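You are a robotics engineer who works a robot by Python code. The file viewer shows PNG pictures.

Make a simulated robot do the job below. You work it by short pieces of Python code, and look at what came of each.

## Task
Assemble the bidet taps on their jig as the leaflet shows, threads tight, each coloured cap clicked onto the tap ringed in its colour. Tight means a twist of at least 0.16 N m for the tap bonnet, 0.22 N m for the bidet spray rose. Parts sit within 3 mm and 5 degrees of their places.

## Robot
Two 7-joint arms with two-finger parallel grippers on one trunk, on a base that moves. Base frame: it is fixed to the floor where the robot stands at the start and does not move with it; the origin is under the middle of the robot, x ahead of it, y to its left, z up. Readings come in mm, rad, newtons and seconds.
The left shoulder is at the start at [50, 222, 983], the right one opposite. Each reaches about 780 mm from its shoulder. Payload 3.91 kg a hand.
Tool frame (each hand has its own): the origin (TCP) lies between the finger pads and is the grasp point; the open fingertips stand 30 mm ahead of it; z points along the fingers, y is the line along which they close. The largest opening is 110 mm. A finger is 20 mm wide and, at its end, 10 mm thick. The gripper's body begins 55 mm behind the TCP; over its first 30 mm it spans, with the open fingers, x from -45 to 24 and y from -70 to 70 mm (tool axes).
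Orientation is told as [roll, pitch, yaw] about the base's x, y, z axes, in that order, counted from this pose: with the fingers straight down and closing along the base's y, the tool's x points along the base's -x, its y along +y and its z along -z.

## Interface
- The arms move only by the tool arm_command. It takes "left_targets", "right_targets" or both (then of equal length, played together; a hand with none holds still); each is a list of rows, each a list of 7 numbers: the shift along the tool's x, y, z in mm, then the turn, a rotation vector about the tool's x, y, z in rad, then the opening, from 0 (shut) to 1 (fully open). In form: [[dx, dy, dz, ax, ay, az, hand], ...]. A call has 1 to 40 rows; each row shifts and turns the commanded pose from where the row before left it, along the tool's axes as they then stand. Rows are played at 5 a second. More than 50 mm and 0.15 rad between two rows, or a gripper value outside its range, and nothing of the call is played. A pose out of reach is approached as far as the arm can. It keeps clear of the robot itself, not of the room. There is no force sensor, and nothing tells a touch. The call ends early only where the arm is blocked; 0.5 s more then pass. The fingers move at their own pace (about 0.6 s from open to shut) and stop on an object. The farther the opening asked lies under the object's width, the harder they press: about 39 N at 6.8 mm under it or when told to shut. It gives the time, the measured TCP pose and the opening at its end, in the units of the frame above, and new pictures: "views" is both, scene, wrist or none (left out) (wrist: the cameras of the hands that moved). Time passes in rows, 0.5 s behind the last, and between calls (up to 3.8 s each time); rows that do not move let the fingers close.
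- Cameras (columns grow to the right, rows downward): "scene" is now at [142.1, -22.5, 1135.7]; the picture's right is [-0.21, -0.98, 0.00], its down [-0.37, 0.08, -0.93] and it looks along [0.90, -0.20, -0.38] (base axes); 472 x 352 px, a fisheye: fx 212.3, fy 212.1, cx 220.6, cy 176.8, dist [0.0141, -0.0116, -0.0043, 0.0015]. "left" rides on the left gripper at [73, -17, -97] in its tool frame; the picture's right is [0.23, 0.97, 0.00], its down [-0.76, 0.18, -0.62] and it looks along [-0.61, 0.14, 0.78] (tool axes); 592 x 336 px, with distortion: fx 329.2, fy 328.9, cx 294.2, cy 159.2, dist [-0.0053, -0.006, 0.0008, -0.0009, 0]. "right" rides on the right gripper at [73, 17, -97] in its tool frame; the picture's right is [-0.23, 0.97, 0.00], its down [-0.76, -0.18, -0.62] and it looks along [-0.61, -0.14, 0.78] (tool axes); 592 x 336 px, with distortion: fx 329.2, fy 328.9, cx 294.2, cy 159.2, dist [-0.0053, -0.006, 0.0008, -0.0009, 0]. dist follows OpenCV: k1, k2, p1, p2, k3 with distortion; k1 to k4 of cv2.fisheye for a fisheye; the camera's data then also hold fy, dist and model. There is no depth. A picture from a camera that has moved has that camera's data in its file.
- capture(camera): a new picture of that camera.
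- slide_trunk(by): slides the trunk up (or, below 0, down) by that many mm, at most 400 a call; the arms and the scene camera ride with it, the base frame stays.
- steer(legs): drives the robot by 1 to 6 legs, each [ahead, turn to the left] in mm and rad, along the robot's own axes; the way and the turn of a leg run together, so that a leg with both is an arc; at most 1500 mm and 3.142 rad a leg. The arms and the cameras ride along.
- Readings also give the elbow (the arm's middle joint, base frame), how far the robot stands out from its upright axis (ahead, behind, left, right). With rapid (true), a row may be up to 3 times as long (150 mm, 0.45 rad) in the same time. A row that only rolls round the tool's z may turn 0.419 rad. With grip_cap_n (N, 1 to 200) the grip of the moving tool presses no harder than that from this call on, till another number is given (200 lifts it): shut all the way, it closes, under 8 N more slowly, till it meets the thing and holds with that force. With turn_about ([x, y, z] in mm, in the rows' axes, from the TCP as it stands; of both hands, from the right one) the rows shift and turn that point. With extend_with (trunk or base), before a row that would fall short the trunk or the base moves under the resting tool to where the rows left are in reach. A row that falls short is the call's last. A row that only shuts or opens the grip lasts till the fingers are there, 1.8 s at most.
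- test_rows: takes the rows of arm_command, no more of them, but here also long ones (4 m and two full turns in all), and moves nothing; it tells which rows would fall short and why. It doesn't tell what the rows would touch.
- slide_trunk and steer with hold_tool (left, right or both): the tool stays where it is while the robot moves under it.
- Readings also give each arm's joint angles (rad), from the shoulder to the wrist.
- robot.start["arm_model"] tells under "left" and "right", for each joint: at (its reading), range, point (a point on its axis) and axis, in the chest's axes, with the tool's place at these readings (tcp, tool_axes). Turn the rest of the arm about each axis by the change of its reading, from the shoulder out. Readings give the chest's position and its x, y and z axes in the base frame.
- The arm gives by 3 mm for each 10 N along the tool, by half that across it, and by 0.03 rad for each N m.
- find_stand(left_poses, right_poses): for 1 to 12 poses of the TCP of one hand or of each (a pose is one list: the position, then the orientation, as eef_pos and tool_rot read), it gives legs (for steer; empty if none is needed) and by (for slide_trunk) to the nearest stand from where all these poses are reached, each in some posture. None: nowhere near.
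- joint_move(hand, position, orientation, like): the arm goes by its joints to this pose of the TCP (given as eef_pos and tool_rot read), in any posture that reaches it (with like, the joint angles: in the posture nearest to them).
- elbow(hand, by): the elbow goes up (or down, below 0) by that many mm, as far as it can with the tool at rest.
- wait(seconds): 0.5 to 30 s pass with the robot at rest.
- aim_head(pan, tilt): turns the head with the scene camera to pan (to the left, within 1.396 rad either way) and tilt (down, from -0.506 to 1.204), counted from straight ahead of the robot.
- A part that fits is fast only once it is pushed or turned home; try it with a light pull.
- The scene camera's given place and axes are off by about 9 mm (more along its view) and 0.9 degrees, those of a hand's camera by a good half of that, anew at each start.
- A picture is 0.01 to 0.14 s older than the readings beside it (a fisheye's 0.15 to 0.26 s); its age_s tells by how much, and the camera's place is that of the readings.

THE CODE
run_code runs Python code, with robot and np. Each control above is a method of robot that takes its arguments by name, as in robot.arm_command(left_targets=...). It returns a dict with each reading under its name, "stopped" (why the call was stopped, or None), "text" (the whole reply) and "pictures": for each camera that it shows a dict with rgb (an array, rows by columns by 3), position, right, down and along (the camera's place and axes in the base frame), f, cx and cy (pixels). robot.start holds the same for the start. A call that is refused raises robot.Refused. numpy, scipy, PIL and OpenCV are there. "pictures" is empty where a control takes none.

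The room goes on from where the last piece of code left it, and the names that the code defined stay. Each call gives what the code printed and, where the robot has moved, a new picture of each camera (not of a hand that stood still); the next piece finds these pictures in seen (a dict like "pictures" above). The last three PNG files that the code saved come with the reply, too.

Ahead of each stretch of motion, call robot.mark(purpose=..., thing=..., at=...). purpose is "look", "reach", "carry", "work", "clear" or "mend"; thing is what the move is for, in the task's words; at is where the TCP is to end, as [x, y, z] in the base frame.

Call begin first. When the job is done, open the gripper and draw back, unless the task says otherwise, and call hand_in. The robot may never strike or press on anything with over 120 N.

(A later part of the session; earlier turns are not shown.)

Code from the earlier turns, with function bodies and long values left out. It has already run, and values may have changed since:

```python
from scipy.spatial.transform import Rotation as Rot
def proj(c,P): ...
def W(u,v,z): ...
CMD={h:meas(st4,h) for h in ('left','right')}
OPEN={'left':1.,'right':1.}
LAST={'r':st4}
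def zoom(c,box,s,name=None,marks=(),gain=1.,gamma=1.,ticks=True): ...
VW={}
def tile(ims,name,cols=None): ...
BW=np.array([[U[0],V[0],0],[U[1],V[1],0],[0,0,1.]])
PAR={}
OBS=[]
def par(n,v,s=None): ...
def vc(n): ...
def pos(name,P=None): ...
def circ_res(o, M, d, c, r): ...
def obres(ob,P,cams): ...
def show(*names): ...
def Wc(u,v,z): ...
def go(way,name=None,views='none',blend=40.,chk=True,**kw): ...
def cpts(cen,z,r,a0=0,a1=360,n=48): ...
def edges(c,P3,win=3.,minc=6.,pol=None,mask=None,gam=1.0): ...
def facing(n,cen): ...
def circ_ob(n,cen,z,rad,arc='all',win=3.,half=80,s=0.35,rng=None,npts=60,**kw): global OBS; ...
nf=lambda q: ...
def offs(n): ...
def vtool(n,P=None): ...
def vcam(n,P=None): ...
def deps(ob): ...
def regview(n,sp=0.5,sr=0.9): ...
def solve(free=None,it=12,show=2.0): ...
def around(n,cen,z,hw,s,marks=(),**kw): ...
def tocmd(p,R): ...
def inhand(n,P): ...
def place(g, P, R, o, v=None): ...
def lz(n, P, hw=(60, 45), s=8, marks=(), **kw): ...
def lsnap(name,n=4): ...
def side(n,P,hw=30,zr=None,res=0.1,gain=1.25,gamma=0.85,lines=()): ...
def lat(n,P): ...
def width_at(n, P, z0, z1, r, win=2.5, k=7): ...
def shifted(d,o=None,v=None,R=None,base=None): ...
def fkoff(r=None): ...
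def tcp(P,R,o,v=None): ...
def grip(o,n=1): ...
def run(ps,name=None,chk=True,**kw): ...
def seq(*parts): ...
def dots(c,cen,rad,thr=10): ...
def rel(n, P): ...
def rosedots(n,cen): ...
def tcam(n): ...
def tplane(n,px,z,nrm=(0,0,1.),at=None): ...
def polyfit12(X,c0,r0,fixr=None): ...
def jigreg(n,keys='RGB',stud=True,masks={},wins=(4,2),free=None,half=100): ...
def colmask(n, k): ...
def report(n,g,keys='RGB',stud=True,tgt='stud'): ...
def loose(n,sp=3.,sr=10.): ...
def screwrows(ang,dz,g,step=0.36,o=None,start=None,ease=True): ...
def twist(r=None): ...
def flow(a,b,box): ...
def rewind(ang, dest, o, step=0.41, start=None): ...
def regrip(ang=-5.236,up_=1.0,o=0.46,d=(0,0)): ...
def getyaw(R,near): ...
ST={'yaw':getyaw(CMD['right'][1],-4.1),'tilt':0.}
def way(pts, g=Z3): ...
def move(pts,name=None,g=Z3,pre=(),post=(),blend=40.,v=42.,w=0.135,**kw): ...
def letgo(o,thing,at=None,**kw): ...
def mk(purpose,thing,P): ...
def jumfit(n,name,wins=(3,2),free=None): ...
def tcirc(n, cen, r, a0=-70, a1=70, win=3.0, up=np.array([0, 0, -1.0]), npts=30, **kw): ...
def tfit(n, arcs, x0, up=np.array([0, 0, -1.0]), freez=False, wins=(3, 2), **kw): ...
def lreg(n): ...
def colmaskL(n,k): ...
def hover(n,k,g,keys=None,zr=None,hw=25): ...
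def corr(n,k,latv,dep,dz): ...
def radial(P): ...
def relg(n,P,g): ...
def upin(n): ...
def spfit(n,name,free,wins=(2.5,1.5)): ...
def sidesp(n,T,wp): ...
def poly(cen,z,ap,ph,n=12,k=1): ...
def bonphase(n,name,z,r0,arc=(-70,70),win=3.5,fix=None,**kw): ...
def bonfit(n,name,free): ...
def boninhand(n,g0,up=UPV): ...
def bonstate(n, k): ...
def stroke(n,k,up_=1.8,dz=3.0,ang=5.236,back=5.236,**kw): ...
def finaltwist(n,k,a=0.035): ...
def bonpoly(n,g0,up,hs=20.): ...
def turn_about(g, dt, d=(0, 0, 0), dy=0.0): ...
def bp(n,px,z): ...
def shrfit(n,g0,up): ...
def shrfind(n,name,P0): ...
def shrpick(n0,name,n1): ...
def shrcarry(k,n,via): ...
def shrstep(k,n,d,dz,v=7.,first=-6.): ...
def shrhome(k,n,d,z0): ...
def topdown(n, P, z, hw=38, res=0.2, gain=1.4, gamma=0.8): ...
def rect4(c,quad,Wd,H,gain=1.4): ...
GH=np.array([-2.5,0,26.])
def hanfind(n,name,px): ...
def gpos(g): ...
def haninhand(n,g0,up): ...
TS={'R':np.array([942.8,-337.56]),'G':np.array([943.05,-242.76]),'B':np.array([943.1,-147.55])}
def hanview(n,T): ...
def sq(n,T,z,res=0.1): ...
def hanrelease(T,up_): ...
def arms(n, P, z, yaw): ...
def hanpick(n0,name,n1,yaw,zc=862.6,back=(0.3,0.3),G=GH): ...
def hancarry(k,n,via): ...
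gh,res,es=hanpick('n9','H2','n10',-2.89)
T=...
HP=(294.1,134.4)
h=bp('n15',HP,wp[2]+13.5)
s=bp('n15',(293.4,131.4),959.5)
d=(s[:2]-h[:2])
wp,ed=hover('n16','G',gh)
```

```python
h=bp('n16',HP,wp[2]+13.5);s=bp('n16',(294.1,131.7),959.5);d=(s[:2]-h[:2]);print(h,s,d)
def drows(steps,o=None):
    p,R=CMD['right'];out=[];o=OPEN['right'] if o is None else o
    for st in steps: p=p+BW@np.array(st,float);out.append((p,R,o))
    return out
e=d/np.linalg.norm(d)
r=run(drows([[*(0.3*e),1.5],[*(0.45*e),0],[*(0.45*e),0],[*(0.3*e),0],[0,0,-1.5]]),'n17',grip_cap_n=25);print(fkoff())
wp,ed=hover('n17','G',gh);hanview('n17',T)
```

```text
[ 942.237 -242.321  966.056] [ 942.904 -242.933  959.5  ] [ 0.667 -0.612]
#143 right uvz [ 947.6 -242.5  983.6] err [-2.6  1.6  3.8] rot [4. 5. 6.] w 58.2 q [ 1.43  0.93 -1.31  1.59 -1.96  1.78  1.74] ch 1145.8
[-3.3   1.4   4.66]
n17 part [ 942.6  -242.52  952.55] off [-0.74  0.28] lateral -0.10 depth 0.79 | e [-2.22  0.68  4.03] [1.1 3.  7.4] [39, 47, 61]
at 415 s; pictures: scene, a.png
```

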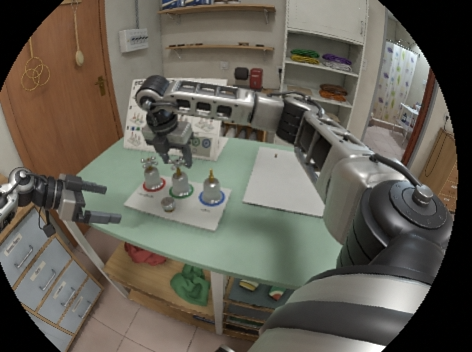

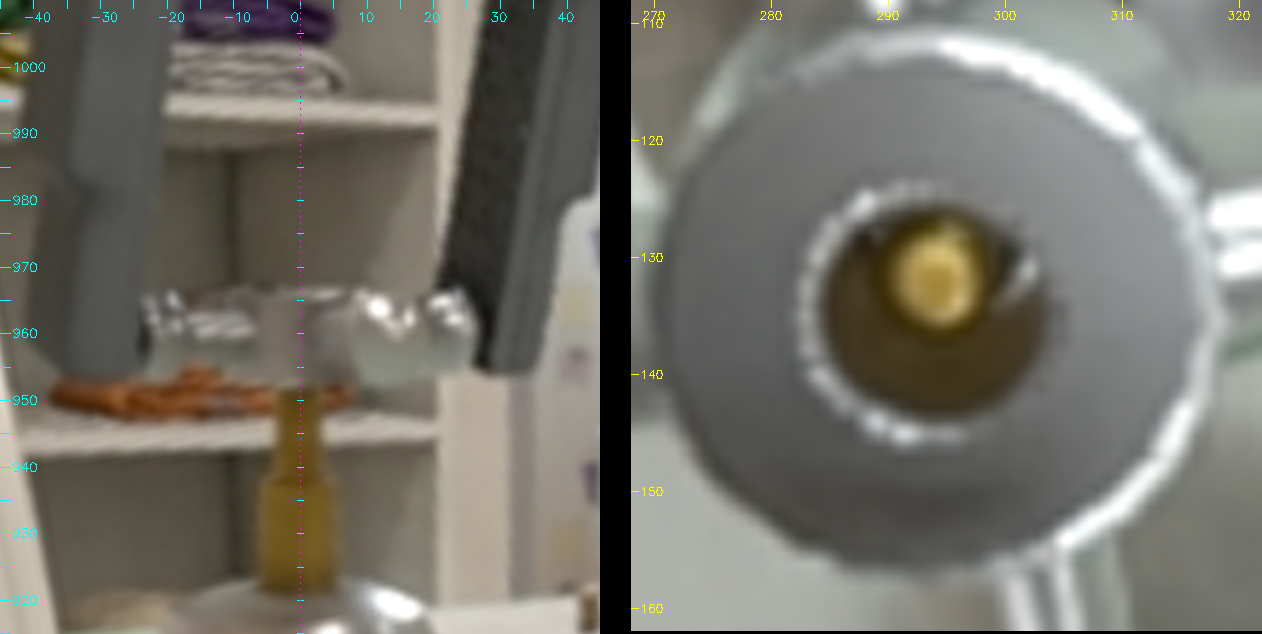

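```python
def twrows(g,steps):
    # rows that turn about the upright through the tool point g: (du,dv,dz,dyaw), counted from the present pose
    p,R=CMD['right'];c=p+R@g;out=[]
    for du,dv,dz,a in steps:
        Q=Rot.from_rotvec([0,0,a]).as_matrix()@R;out.append((c+BW@np.array([du,dv,dz])-Q@g,Q,OPEN['right']))
    return out
r=run(twrows(gh,[(0,0,1.3,0.045),(0,0,1.3,-0.045),(0,0,0,0)]),'n18',grip_cap_n=25);print(fkoff())
wp,ed=hover('n18','G',gh);hanview('n18',T)
```

```text
#144 right uvz [ 948.1 -242.9  980.4] err [-2.   1.1  0.6] rot [1. 1. 3.] w 58.2 q [ 1.42  0.93 -1.31  1.59 -1.96  1.78  1.74] ch 1145.3
[-2.9   0.84  0.84]
  res g n18 None  5.56 [0.9 0.3 1.9]
  res g n18 None  6.16 [0.8 0.3 2. ]
n18 part [ 943.74 -242.28  950.55] off [0.4  0.52] lateral 0.65 depth -0.11 | e [-1.17  0.89  2.05] [-2.   0.1 22.1] [38, 48, 53]
at 416 s; pictures: scene, right, a.png
```

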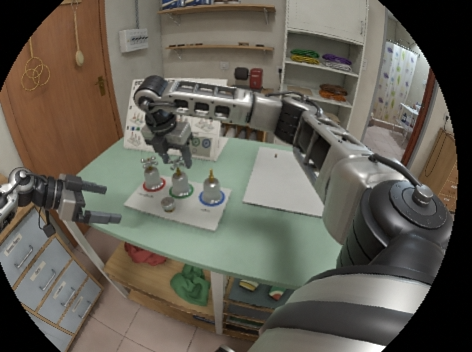

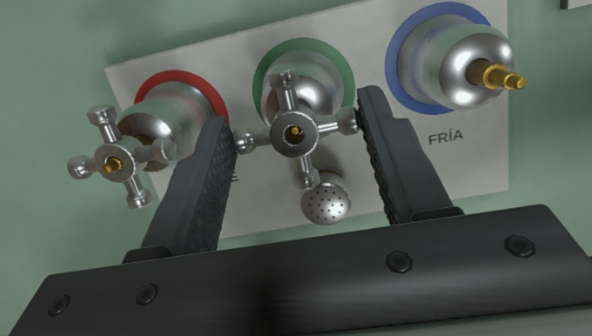

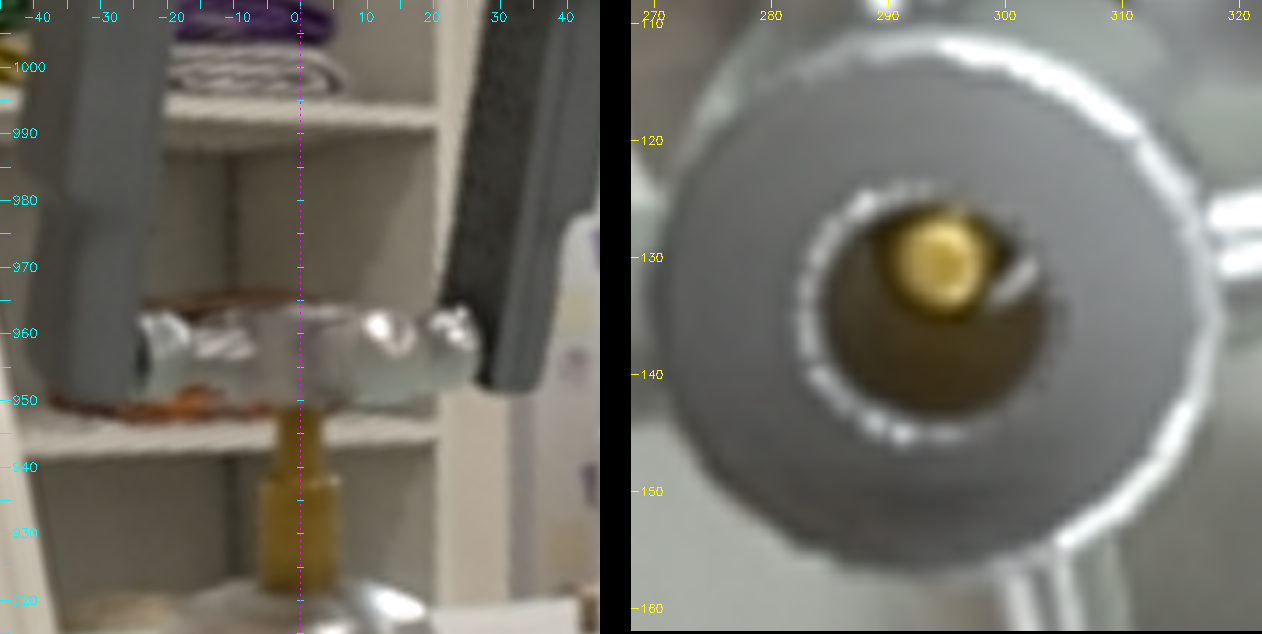

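```python
mk('work','cross handle',[T[0]+7,T[1],962])
r=run(twrows(gh,[(-0.2,-0.1,-4.,0.005),(-0.3,-0.2,-8.5,0.01),(-0.3,-0.2,-12.5,0.01),(-0.3,-0.2,-15.5,0.01),(-0.3,-0.2,-18,0.01)]),'n19',grip_cap_n=30);ST['yaw']+=0.01;print(fkoff())
wp,ed=hover('n19','G',gh)
tile([side('n19L',[*T,950],hw=40,zr=(905,990),res=0.125,lines=(0,)),sq('n19',wp[:2],945.)],'/tmp/a.png')
```

```text
#145 right uvz [ 948.6 -244.8  970.4] err [-1.3 -0.6  8.6] rot [ 2. 10.  6.] w 58.2 q [ 1.4   0.93 -1.31  1.59 -1.98  1.75  1.74] ch 1146.6
[-1.92 -0.15  8.25]
n19 part [ 942.95 -243.52  938.23] off [-0.4  -0.72] lateral -0.82 depth 0.01 | e [-1.48 -0.12  7.71] [-0.2  5.2 10.5] [38, 47, 61]
at 417 s; pictures: scene, right, a.png
```

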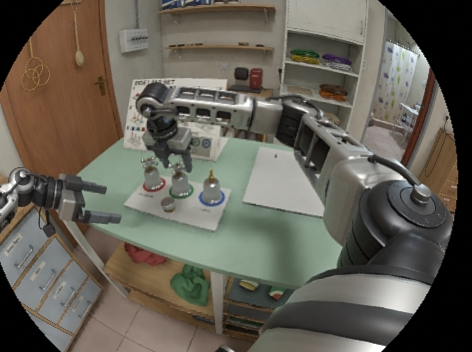

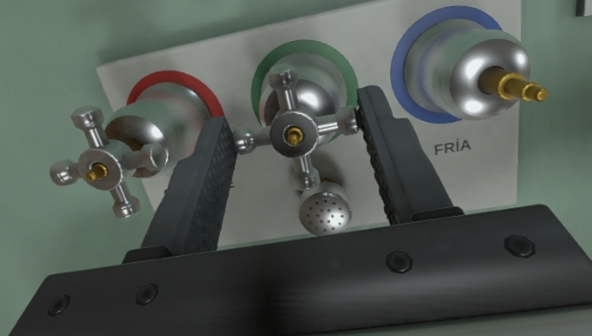

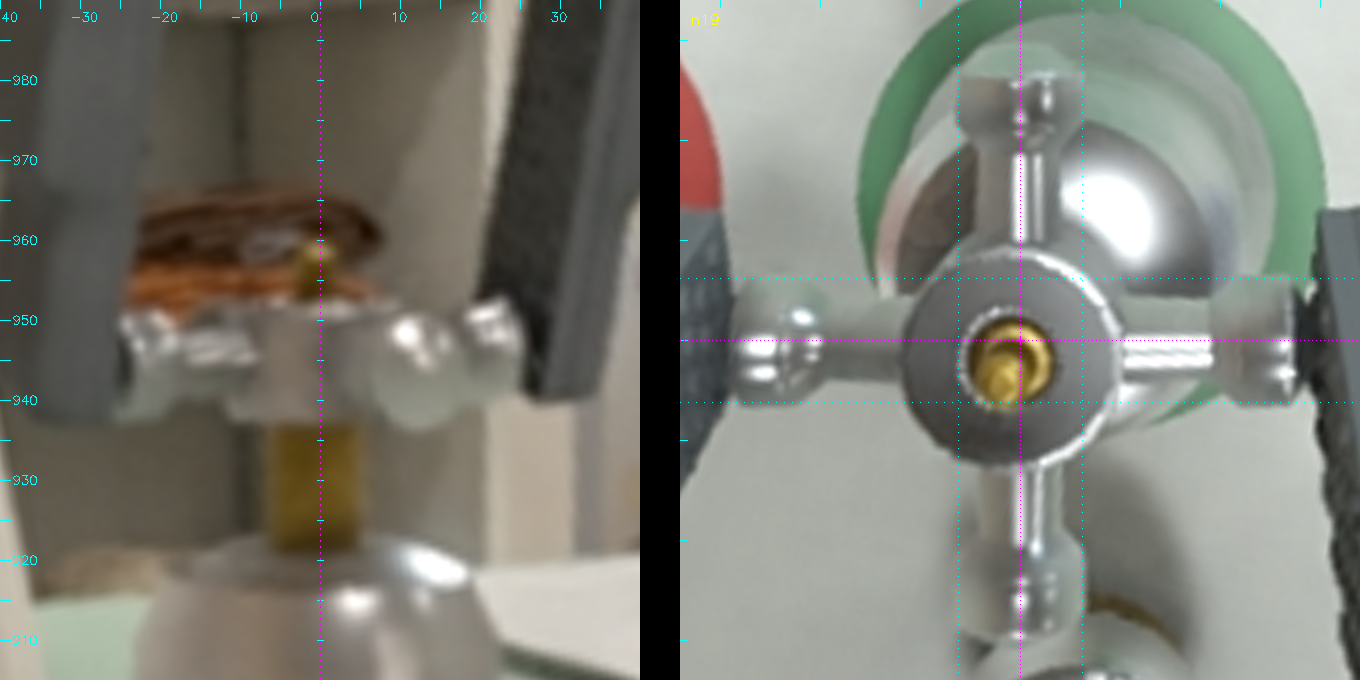

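```python
hanrelease(T,5.8)
S=PAR['han1'][:2]
mk('reach','cross handle',[S[0]+6,S[1]-6,920])
r=move([([T[0]+1,T[1],992],None,None,0.66),([885,-90,992],-3.3,None,0.68),([S[0]+12,S[1]-22,945],-3.92,-0.3,0.68),([S[0]-0.5,S[1]-1.5,896],-3.96,-0.3,0.68)],'n20',g=GH,blend=20.)
regview('n20',1.5,3.)
es=hanfind('n20','H1',proj(vc('n20'),W(S[0]-1.5,S[1]-1,870.9)))
tile([zoom(vc('n20'),(220,30,380,190),4.5,gain=1.2,marks=es),arms('n20',PAR['H1'],864.15,ST['yaw'])],'/tmp/a.png')
```

```text
#147 right uvz [674.9 247.1 924.8] err [0.2 2.3 3.4] rot [-1. -0.  1.] w 74.7 q [ 1.33  1.74 -1.57  0.91 -1.67  1.29  1.18] ch 1141.1
   rows 18 fk [1.89 1.47 2.93]
H1 [668.7  249.46] [4.59] 60
at 422 s; pictures: scene, right, a.png
```

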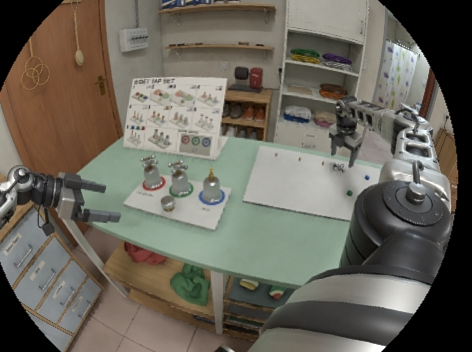

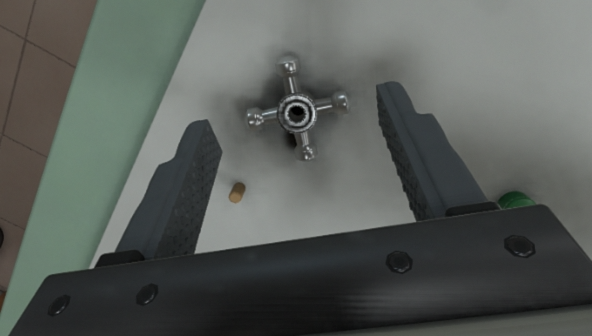

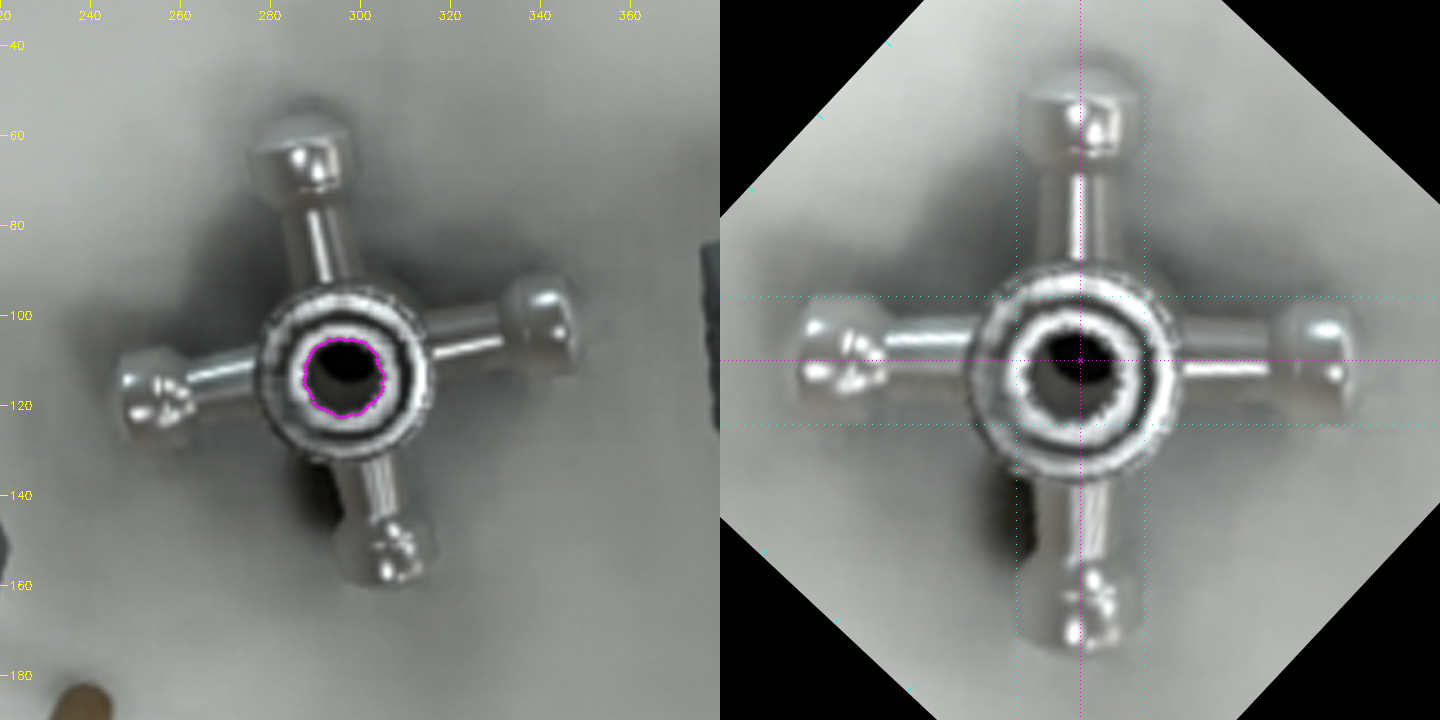

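```python
gh,res,es=hanpick('n20','H1','n21',-3.968,zc=862.0)
zoom(vc('n21'),(200,40,400,200),4,'/tmp/b.png',gain=1.2,marks=es)
if res<0.2 and len(es[0])>15 and 56<LAST['r']['right_width']<60:
    T=PAR['tapB'];wp=hancarry('B','n22',[([880,-30,990],-3.3,None,None)])
```

```text
[ -0.841   0.875 -34.   ]
#148 right uvz [676.1 246.4 889.9] err [0.9 0.8 2.7] rot [1. 4. 4.] w 58.3 q [ 1.28  1.71 -1.68  0.88 -1.57  1.17  1.21] ch 1141.1
   rows 4 fk [2.13 0.8  1.79]
in hand [ 0.84  0.24 18.98] 0.14 30 58.3
#149 right uvz [ 949.5 -148.4  997.4] err [-1.7  0.1  2.5] rot [-3.  1.  7.] w 58.2 q [ 1.41  1.24 -1.27  1.94 -1.86  1.81  1.78] ch 1144.2
   rows 17 fk [-2.25  0.74  2.2 ]
n22 part [ 942.71 -147.95  965.51] off [-0.78  0.06] lateral -0.46 depth 0.63 | e [-1.69 -0.58  1.51] [-3.4  0.3 11.2] [48, 44, 54]
at 428 s; pictures: scene, right, b.png, a.png
```

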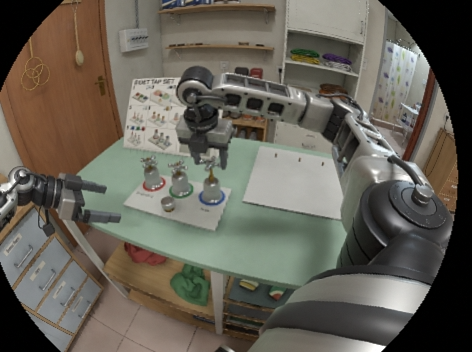

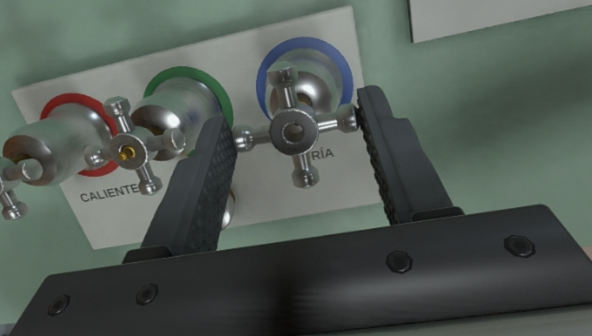

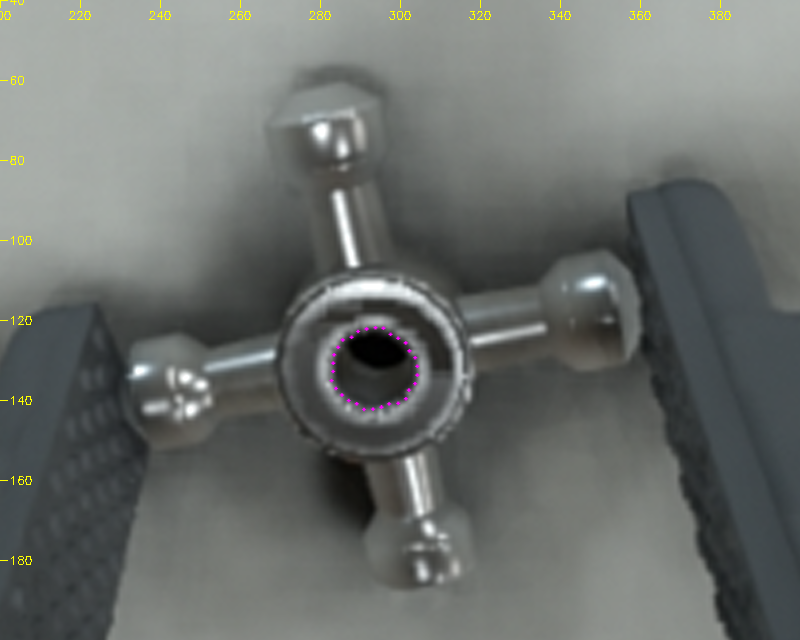

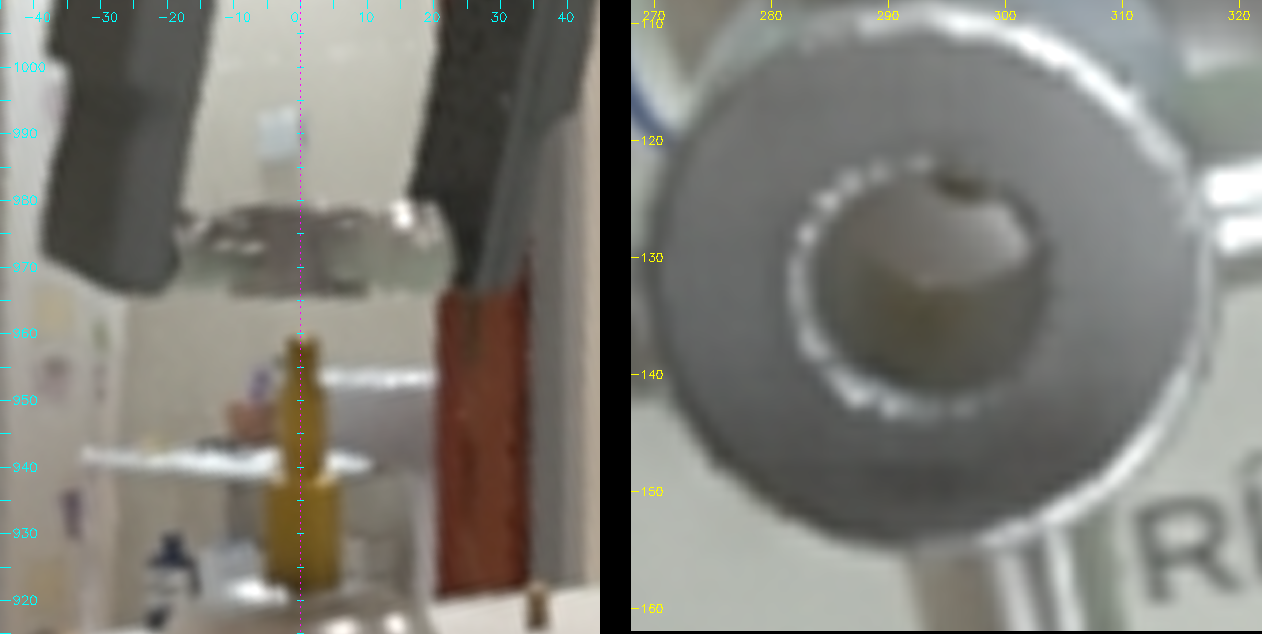

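```python
HP=(293.3,132.2)
h=bp('n22',HP,wp[2]+13.5);s=bp('n22',(297.0,120.0),959.5);d=(TS['B']+s[:2])/2-h[:2];print(h,s,d)
tile([sq('n22',wp[:2],wp[2]+6.75),sq('n22',TS['G'],945.)],'/tmp/b.png')
r=move([(('d',[d[0]*0.7,d[1]*0.7,-4.]),None,None,None,4.5),(('d',[0,0,-7.]),None,None,None,3.5)],'n23',blend=0.1,grip_cap_n=25)
wp,ed=hover('n23','B',gh);hanview('n23',T)
```

```text
[ 942.691 -147.989  979.013] [ 942.624 -147.475  959.5  ] [0.171 0.477]
#150 right uvz [ 949.1 -148.3  985.5] err [-2.3 -0.1  1.6] rot [-3.  1.  7.] w 58.2 q [ 1.39  1.24 -1.28  1.94 -1.87  1.78  1.79] ch 1144.2
   rows 3 fk [-1.2   0.17  3.02]
n23 part [ 943.52 -147.53  955.11] off [0.03 0.48] lateral 0.38 depth 0.29 | e [-0.99 -0.46  2.11] [-3.   0.1 11.6] [42, 41, 50]
at 429 s; pictures: scene, right, b.png, a.png
```

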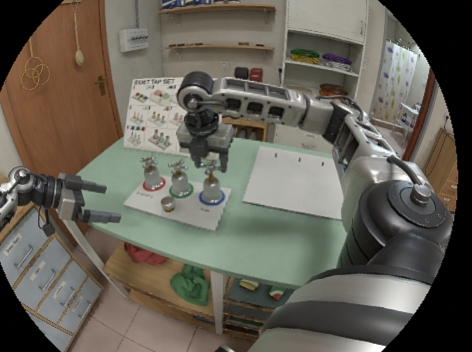

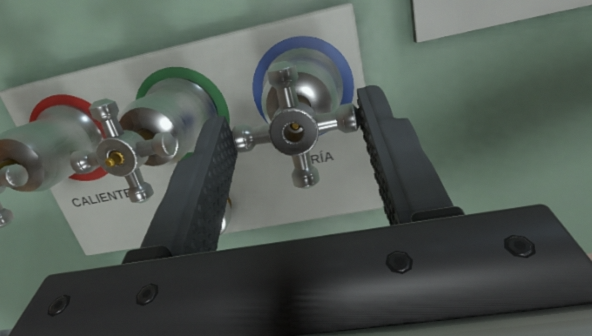

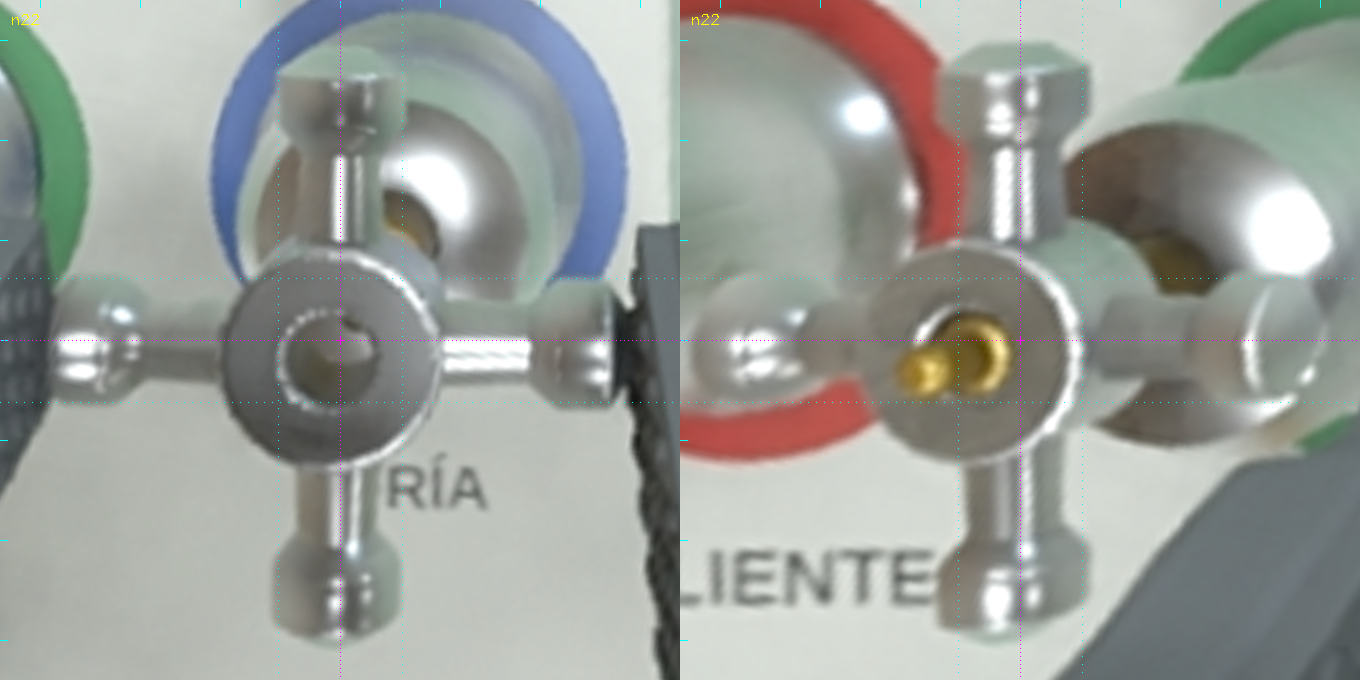

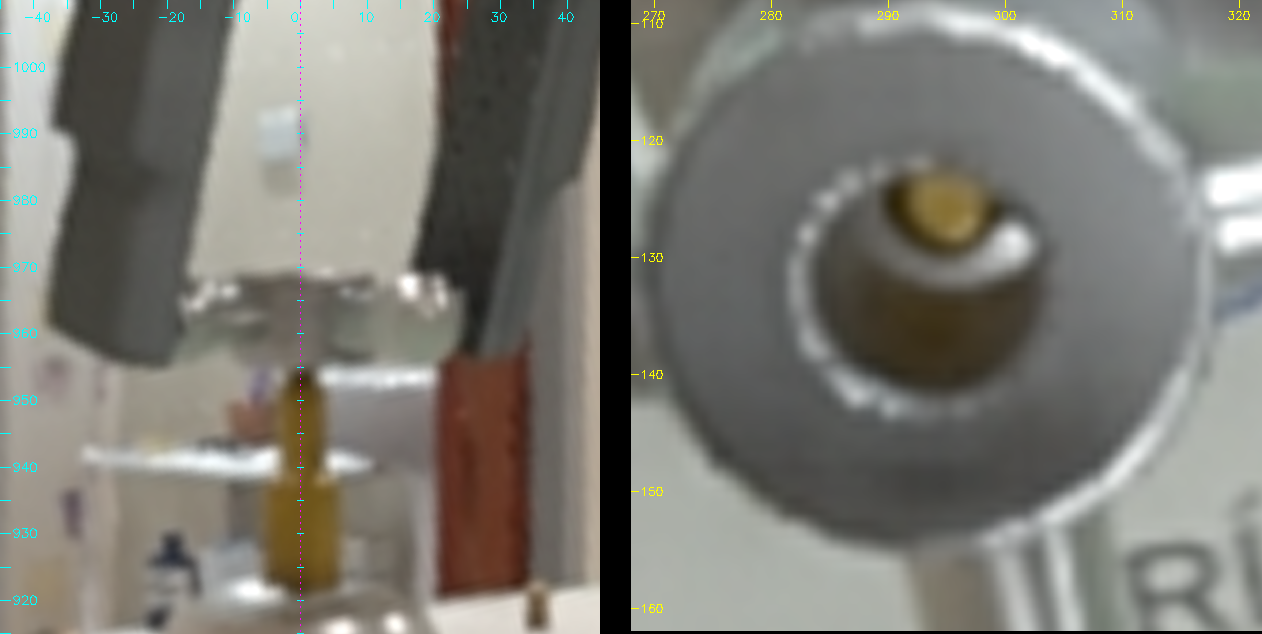

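```python
h=bp('n23',HP,wp[2]+13.5);s=bp('n23',(295.0,125.7),959.5);d=(s[:2]-h[:2]);print(h,s,d)
r=run(twrows(gh,[(d[0]*0.9,d[1]*0.9,-1.2,0.008),(d[0]*0.9,d[1]*0.9,-2.7,0.012),(d[0]*0.9,d[1]*0.9,-4.2,0.012),(d[0]*0.9,d[1]*0.9,-5.5,0.012)]),'n24',grip_cap_n=25);ST['yaw']+=0.012;print(fkoff())
wp,ed=hover('n24','B',gh);hanview('n24',T)
```

```text
[ 943.499 -147.561  968.611] [ 943.254 -147.342  959.5  ] [-0.245  0.219]
#151 right uvz [ 949.5 -148.2  980.7] err [-1.6 -0.4  2.3] rot [-5.  2.  6.] w 58.2 q [ 1.38  1.25 -1.28  1.94 -1.88  1.76  1.78] ch 1144.2
[-2.59  0.38  2.72]
n24 part [ 942.93 -147.51  949.12] off [-0.56  0.49] lateral 0.01 depth 0.74 | e [-1.33 -0.68  1.61] [-4.2  0.8  8.9] [38, 40, 49]
at 430 s; pictures: scene, right, a.png
```

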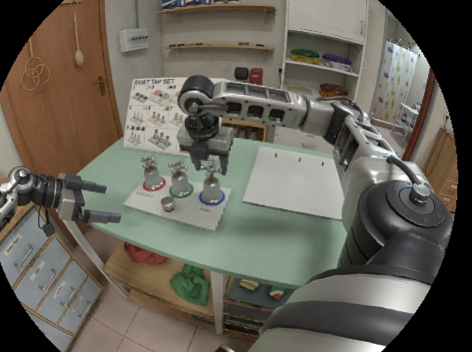

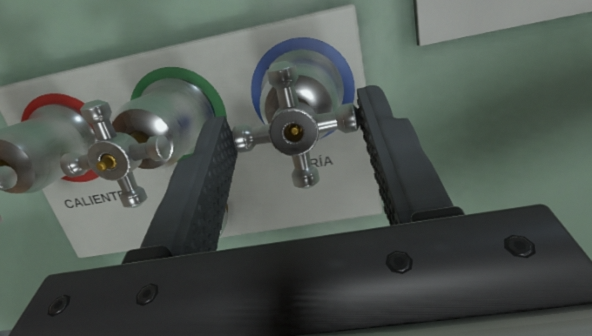

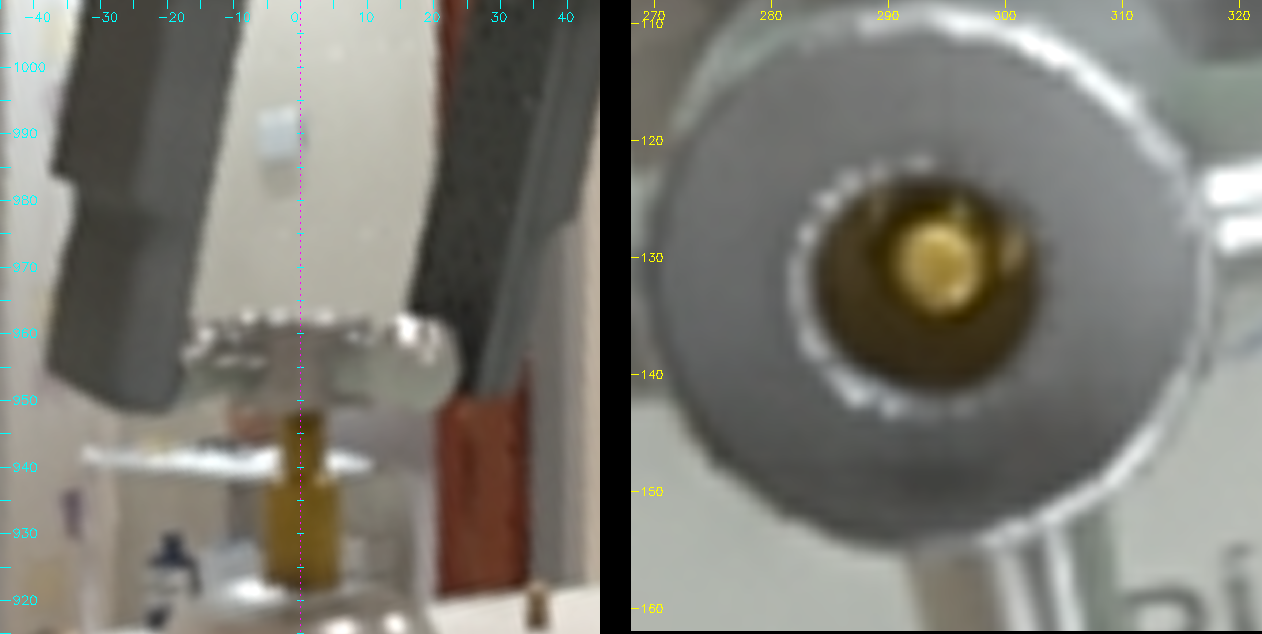

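```python
mk('work','cross handle',[T[0]+7,T[1],962])
r=run(twrows(gh,[(0.1,0,-4.,0.),(0.2,0,-8.5,0.),(0.2,0,-12.,0.),(0.2,0,-14.5,0.),(0.2,0,-17,0.)]),'n25',grip_cap_n=30);print(fkoff())
wp,ed=hover('n25','B',gh)
tile([side('n25L',[*T,950],hw=40,zr=(905,990),res=0.125,lines=(0,)),sq('n25',wp[:2],945.)],'/tmp/a.png')
ims=[]
for nm in ('capR','capG','capB'):
    cand=[];P=PAR[nm][:2]
    for n in VW:
        if n.endswith('L') or n.startswith('L'): continue
        try:
            c=vc(n);X=W(*P,862);q=proj(c,X);v=c['position']-X;dist=np.linalg.norm(v)
            if 20<q[0]<570 and 20<q[1]<250-0.12*q[0] and dist<300 and -v@c['along']>0.6*dist: cand.append((dist,n,q.round(),round(np.degrees(np.arccos(v[2]/dist)))))
        except Exception as e: pass
    cand.sort();print(nm,P.round(1),[(round(d),n,a) for d,n,q,a in cand])
    for d,n,q,a in cand[:5]: ims.append(around(n,P,862,28*180/d,250/(56*180/d),gain=1.5,gamma=0.8))
tile(ims,'/tmp/b.png',5)
```

```text
#152 right uvz [ 949.6 -148.5  969.9] err [-1.7 -0.6  8.5] rot [-0.  7.  8.] w 58.4 q [ 1.35  1.25 -1.29  1.95 -1.91  1.73  1.79] ch 1144.1
[-1.56  0.23  8.33]
n25 part [ 943.49 -147.42  938.6 ] off [0.   0.59] lateral 0.45 depth 0.38 | e [-0.86 -0.43  8.08] [-0.4  3.8 12. ] [33, 39, 49]
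capR [790.9 427.3] [(181, 'j12', 30), (184, 'h15', 22), (204, 'j11', 26), (227, 'h14', 17)]
capG [812.5 266.9] [(192, 'r2', 49), (200, 'h15', 31), (215, 'r1', 41), (234, 'h9', 22), (239, 'h14', 25)]
capB [698.3 366.6] [(188, 'j12', 34), (205, 'b13', 30), (207, 'b30', 21), (212, 'j11', 30)]
at 431 s; pictures: scene, right, a.png, b.png
```

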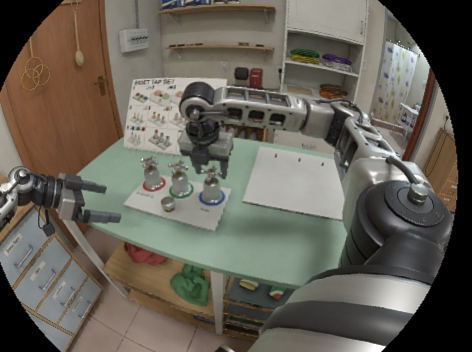

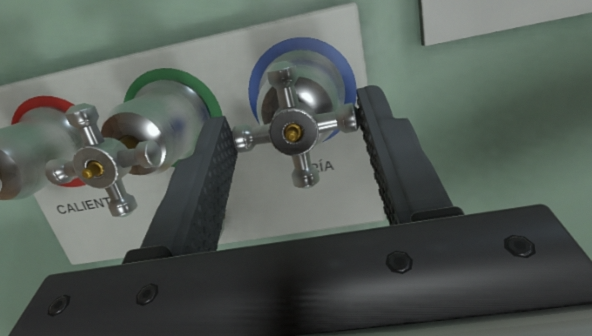

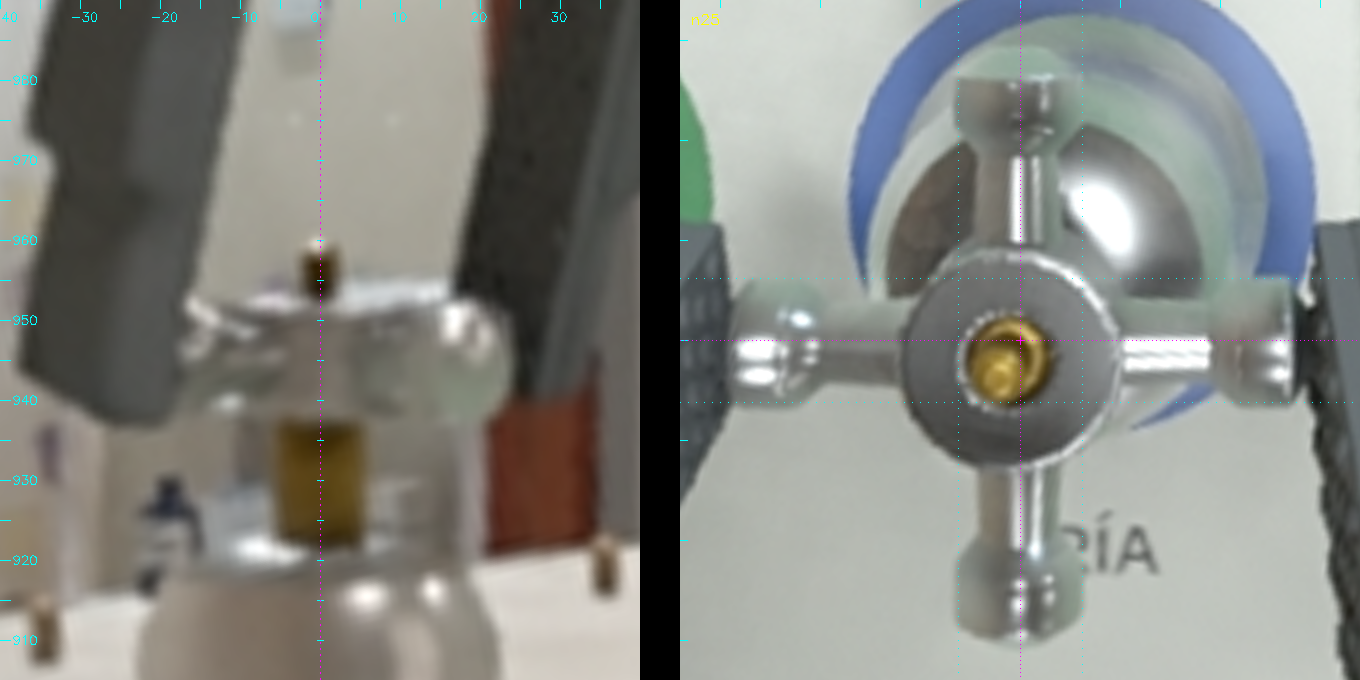

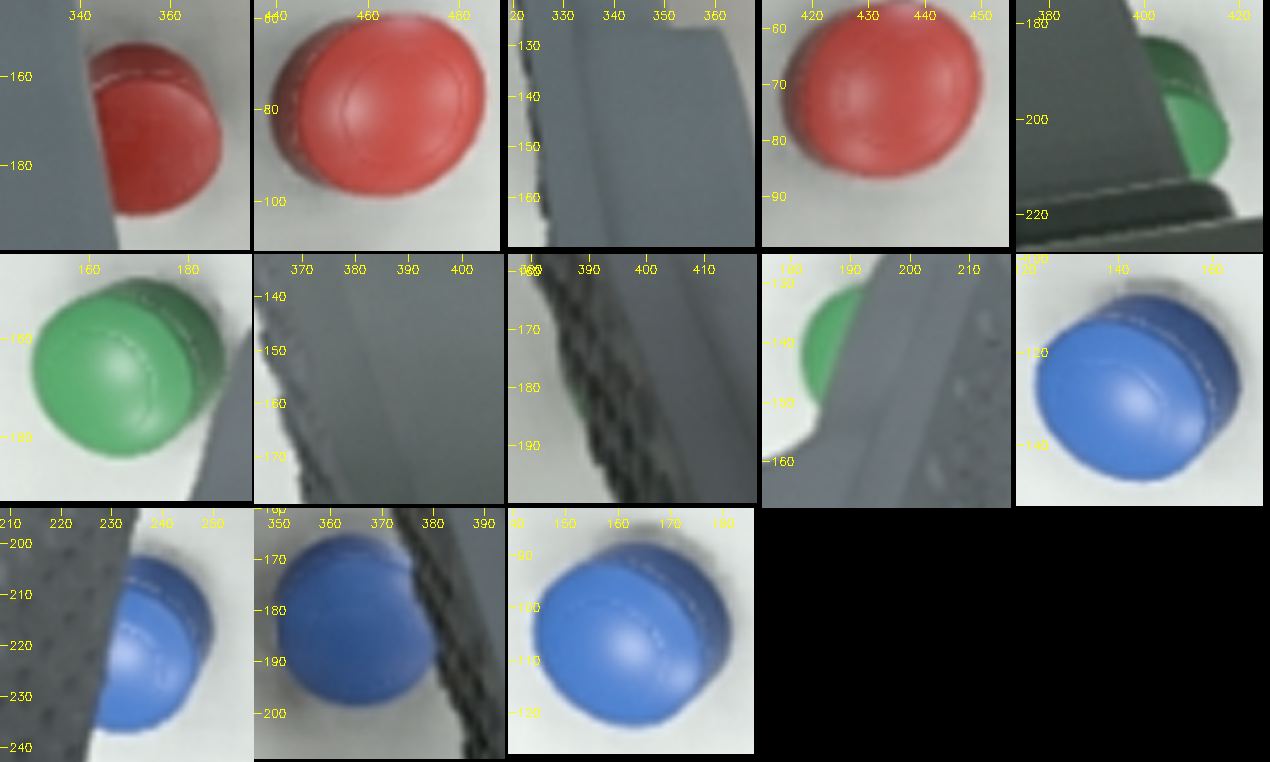

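```python
par('zct',[866.]);par('rct',[9.5]);par('zc0',[857.6],[0.2]);par('rc0',[9.5])
CV={'cB':['j12','j11'],'cG':['h15'],'cR':['h15','h14']}
for k in CV: par(k,PAR['cap'+k[1]][:2])
CP={'R':(1,-0.5,-0.5),'G':(-0.7,1,-0.3),'B':(-0.7,-0.3,1)}
for win in (5,3,2):
    ims=[]
    for k,ns in CV.items():
        for n in ns:
            regview(n,1.5,3.)
            e1=circ_ob(n,k,'zct','rct','far',win,half=85,pol=CP[k[1]]);e2=circ_ob(n,k,'zc0','rc0','near',win,half=70,pol=CP[k[1]])
    solve(list(CV)+['zct','rct','rc0','e_h14','e_h15'],show=9)
show('cB','cG','cR','zct','rct','rc0')
for k,ns in CV.items():
    for n in ns:
        c=vc(n);ims.append(around(n,PAR[k],862,26,8,gain=1.5,gamma=0.8,marks=[proj(c,cpts(PAR[k],PAR['zct'][0],PAR['rct'][0])),(proj(c,cpts(PAR[k],857.6,PAR['rc0'][0])),(0,255,255))]))
tile(ims,'/tmp/a.png',3)
for k in 'RGB':
    rt=lat('n25L',TS[k]);y=-np.pi+np.arctan2(rt[1],rt[0])-np.pi/2;print(k,round(y,2),radial(PAR['c'+k]))
```

```text
res c h15 cG rc0 3.62 [-0.3  4.6  3.9]
  res c h15 cR rc0 3.14 [-2.1 -1.1  0.1]
  res c h15 cR rc0 4.26 [-0.9  0.1  1.1]
cB [698.6  367.86] +- [0.06 0.17]
cG [811.77 267.65] +- [0.75 1.01]
cR [790.13 426.9 ] +- [0.7  0.75]
zct [869.04] +- [0.33]
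rct [9.06] +- [0.08]
rc0 [7.87] +- [0.12]
R -3.35 (np.float64(-3.7320680651209353), np.float64(553.970825375656))
G -3.63 (np.float64(-3.4694896334708094), np.float64(463.20058515552))
B -3.85 (np.float64(-3.5661396165887753), np.float64(605.448613722819))
at 431 s; pictures: a.png
```

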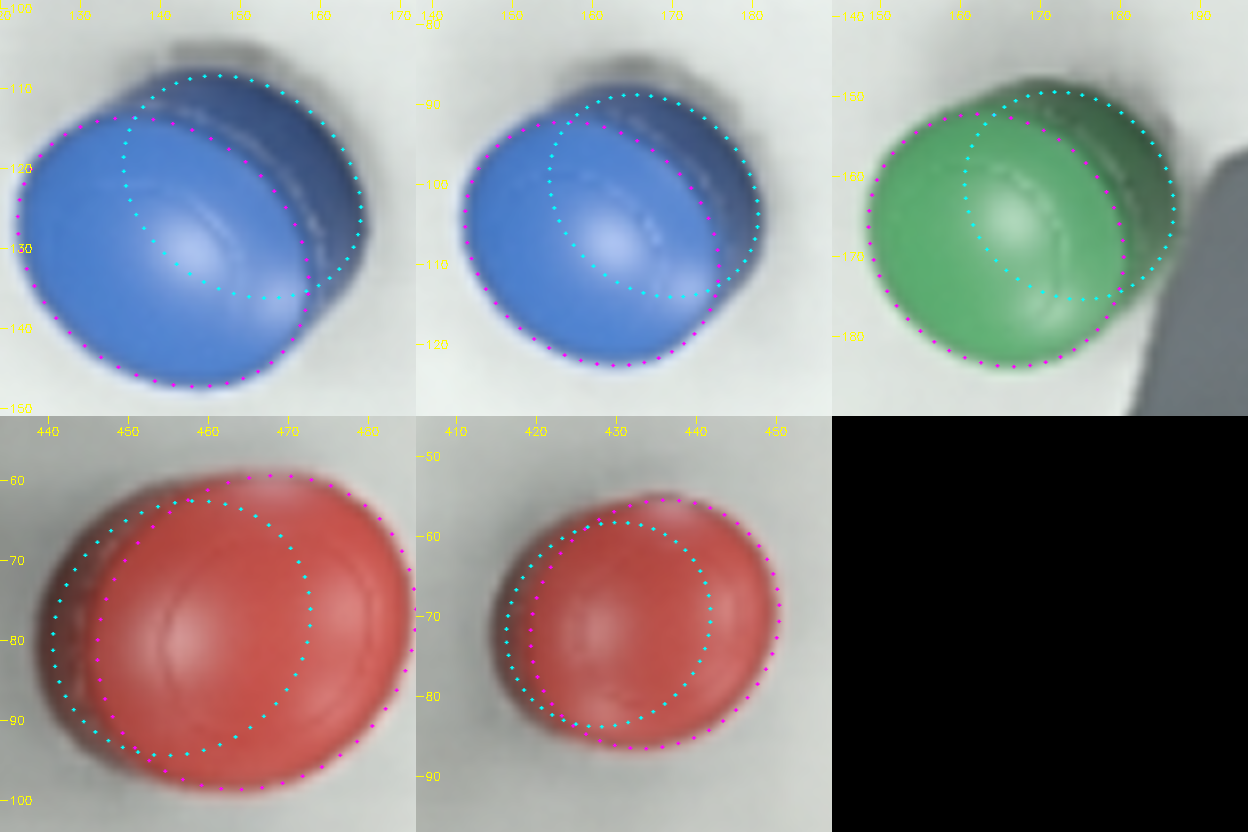

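```python
OBS[:]=[o for o in OBS if o.get('cen') not in CV]
PAR['rct'][:]=9.2;PAR['zct'][:]=868.6;PAR['rc0'][:]=9.2
GC=np.array([-2.2,0,33.3]);YC={'R':-3.35,'G':-3.6,'B':-3.8}
hanrelease(T,5.6)
S=np.array([791.3,427.5])
mk('reach','red cap',[S[0]+6,S[1]-2,920])
r=move([([T[0]+1,T[1],980],None,None,0.66),([900,-20,985],-3.2,None,0.5),([S[0]+10,S[1]-25,935],-3.35,-0.26,0.33),([S[0]-1,S[1]-1,883],-3.35,-0.26,0.33)],'c1',g=GC,blend=20.)
def capfind(n,k,P):
    regview(n,1.5,3.);name='c'+k;par(name,P)
    for win in (8,4,2.5):
        es=[circ_ob(n,name,'zct','rct','far',win,half=110,pol=CP[k],minc=10),circ_ob(n,name,'zc0','rc0','near',win,half=60,pol=CP[k],minc=6)];solve([name],show=3)
    OBS[:]=[o for o in OBS if o.get('cen')!=name];print(name,PAR[name].round(2),[len(e) for e in es]);return [e for e in es if len(e)]
es=capfind('c1','R',S-1.5)
c=vc('c1');around('c1',PAR['cR'],862,45,9,name='/tmp/a.png',gain=1.5,gamma=0.8,marks=es+[(proj(c,cpts(PAR['cR'],868.6,9.2)),(0,255,255)),(proj(c,cpts(PAR['cR'],857.6,9.2)),(255,255,0))]);
```

```text
#154 right uvz [800.4 426.6 918.2] err [2.2 1.9 2.3] rot [1. 3. 5.] w 37.1 q [ 1.65  2.39 -1.69  1.24 -1.66  1.24  0.22] ch 1142.7
   rows 18 fk [1.75 0.98 2.2 ]
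  res c c1 cR rct 2.9 [-0.4 -0.1  0.3]
  res c c1 cR rc0 0.96 [0.5 0.6 0.3]
  res c c1 cR rct 2.71 [-0.8 -0.7 -0.3]
  res c c1 cR rc0 1.11 [0.6 0.3 0.2]
  res c c1 cR rct 2.64 [-1.  -0.9 -0.4]
  res c c1 cR rc0 1.03 [ 0.5 -0.   0.1]
cR [788.97 427.09] [31, 20]
at 436 s; pictures: scene, right, a.png
```

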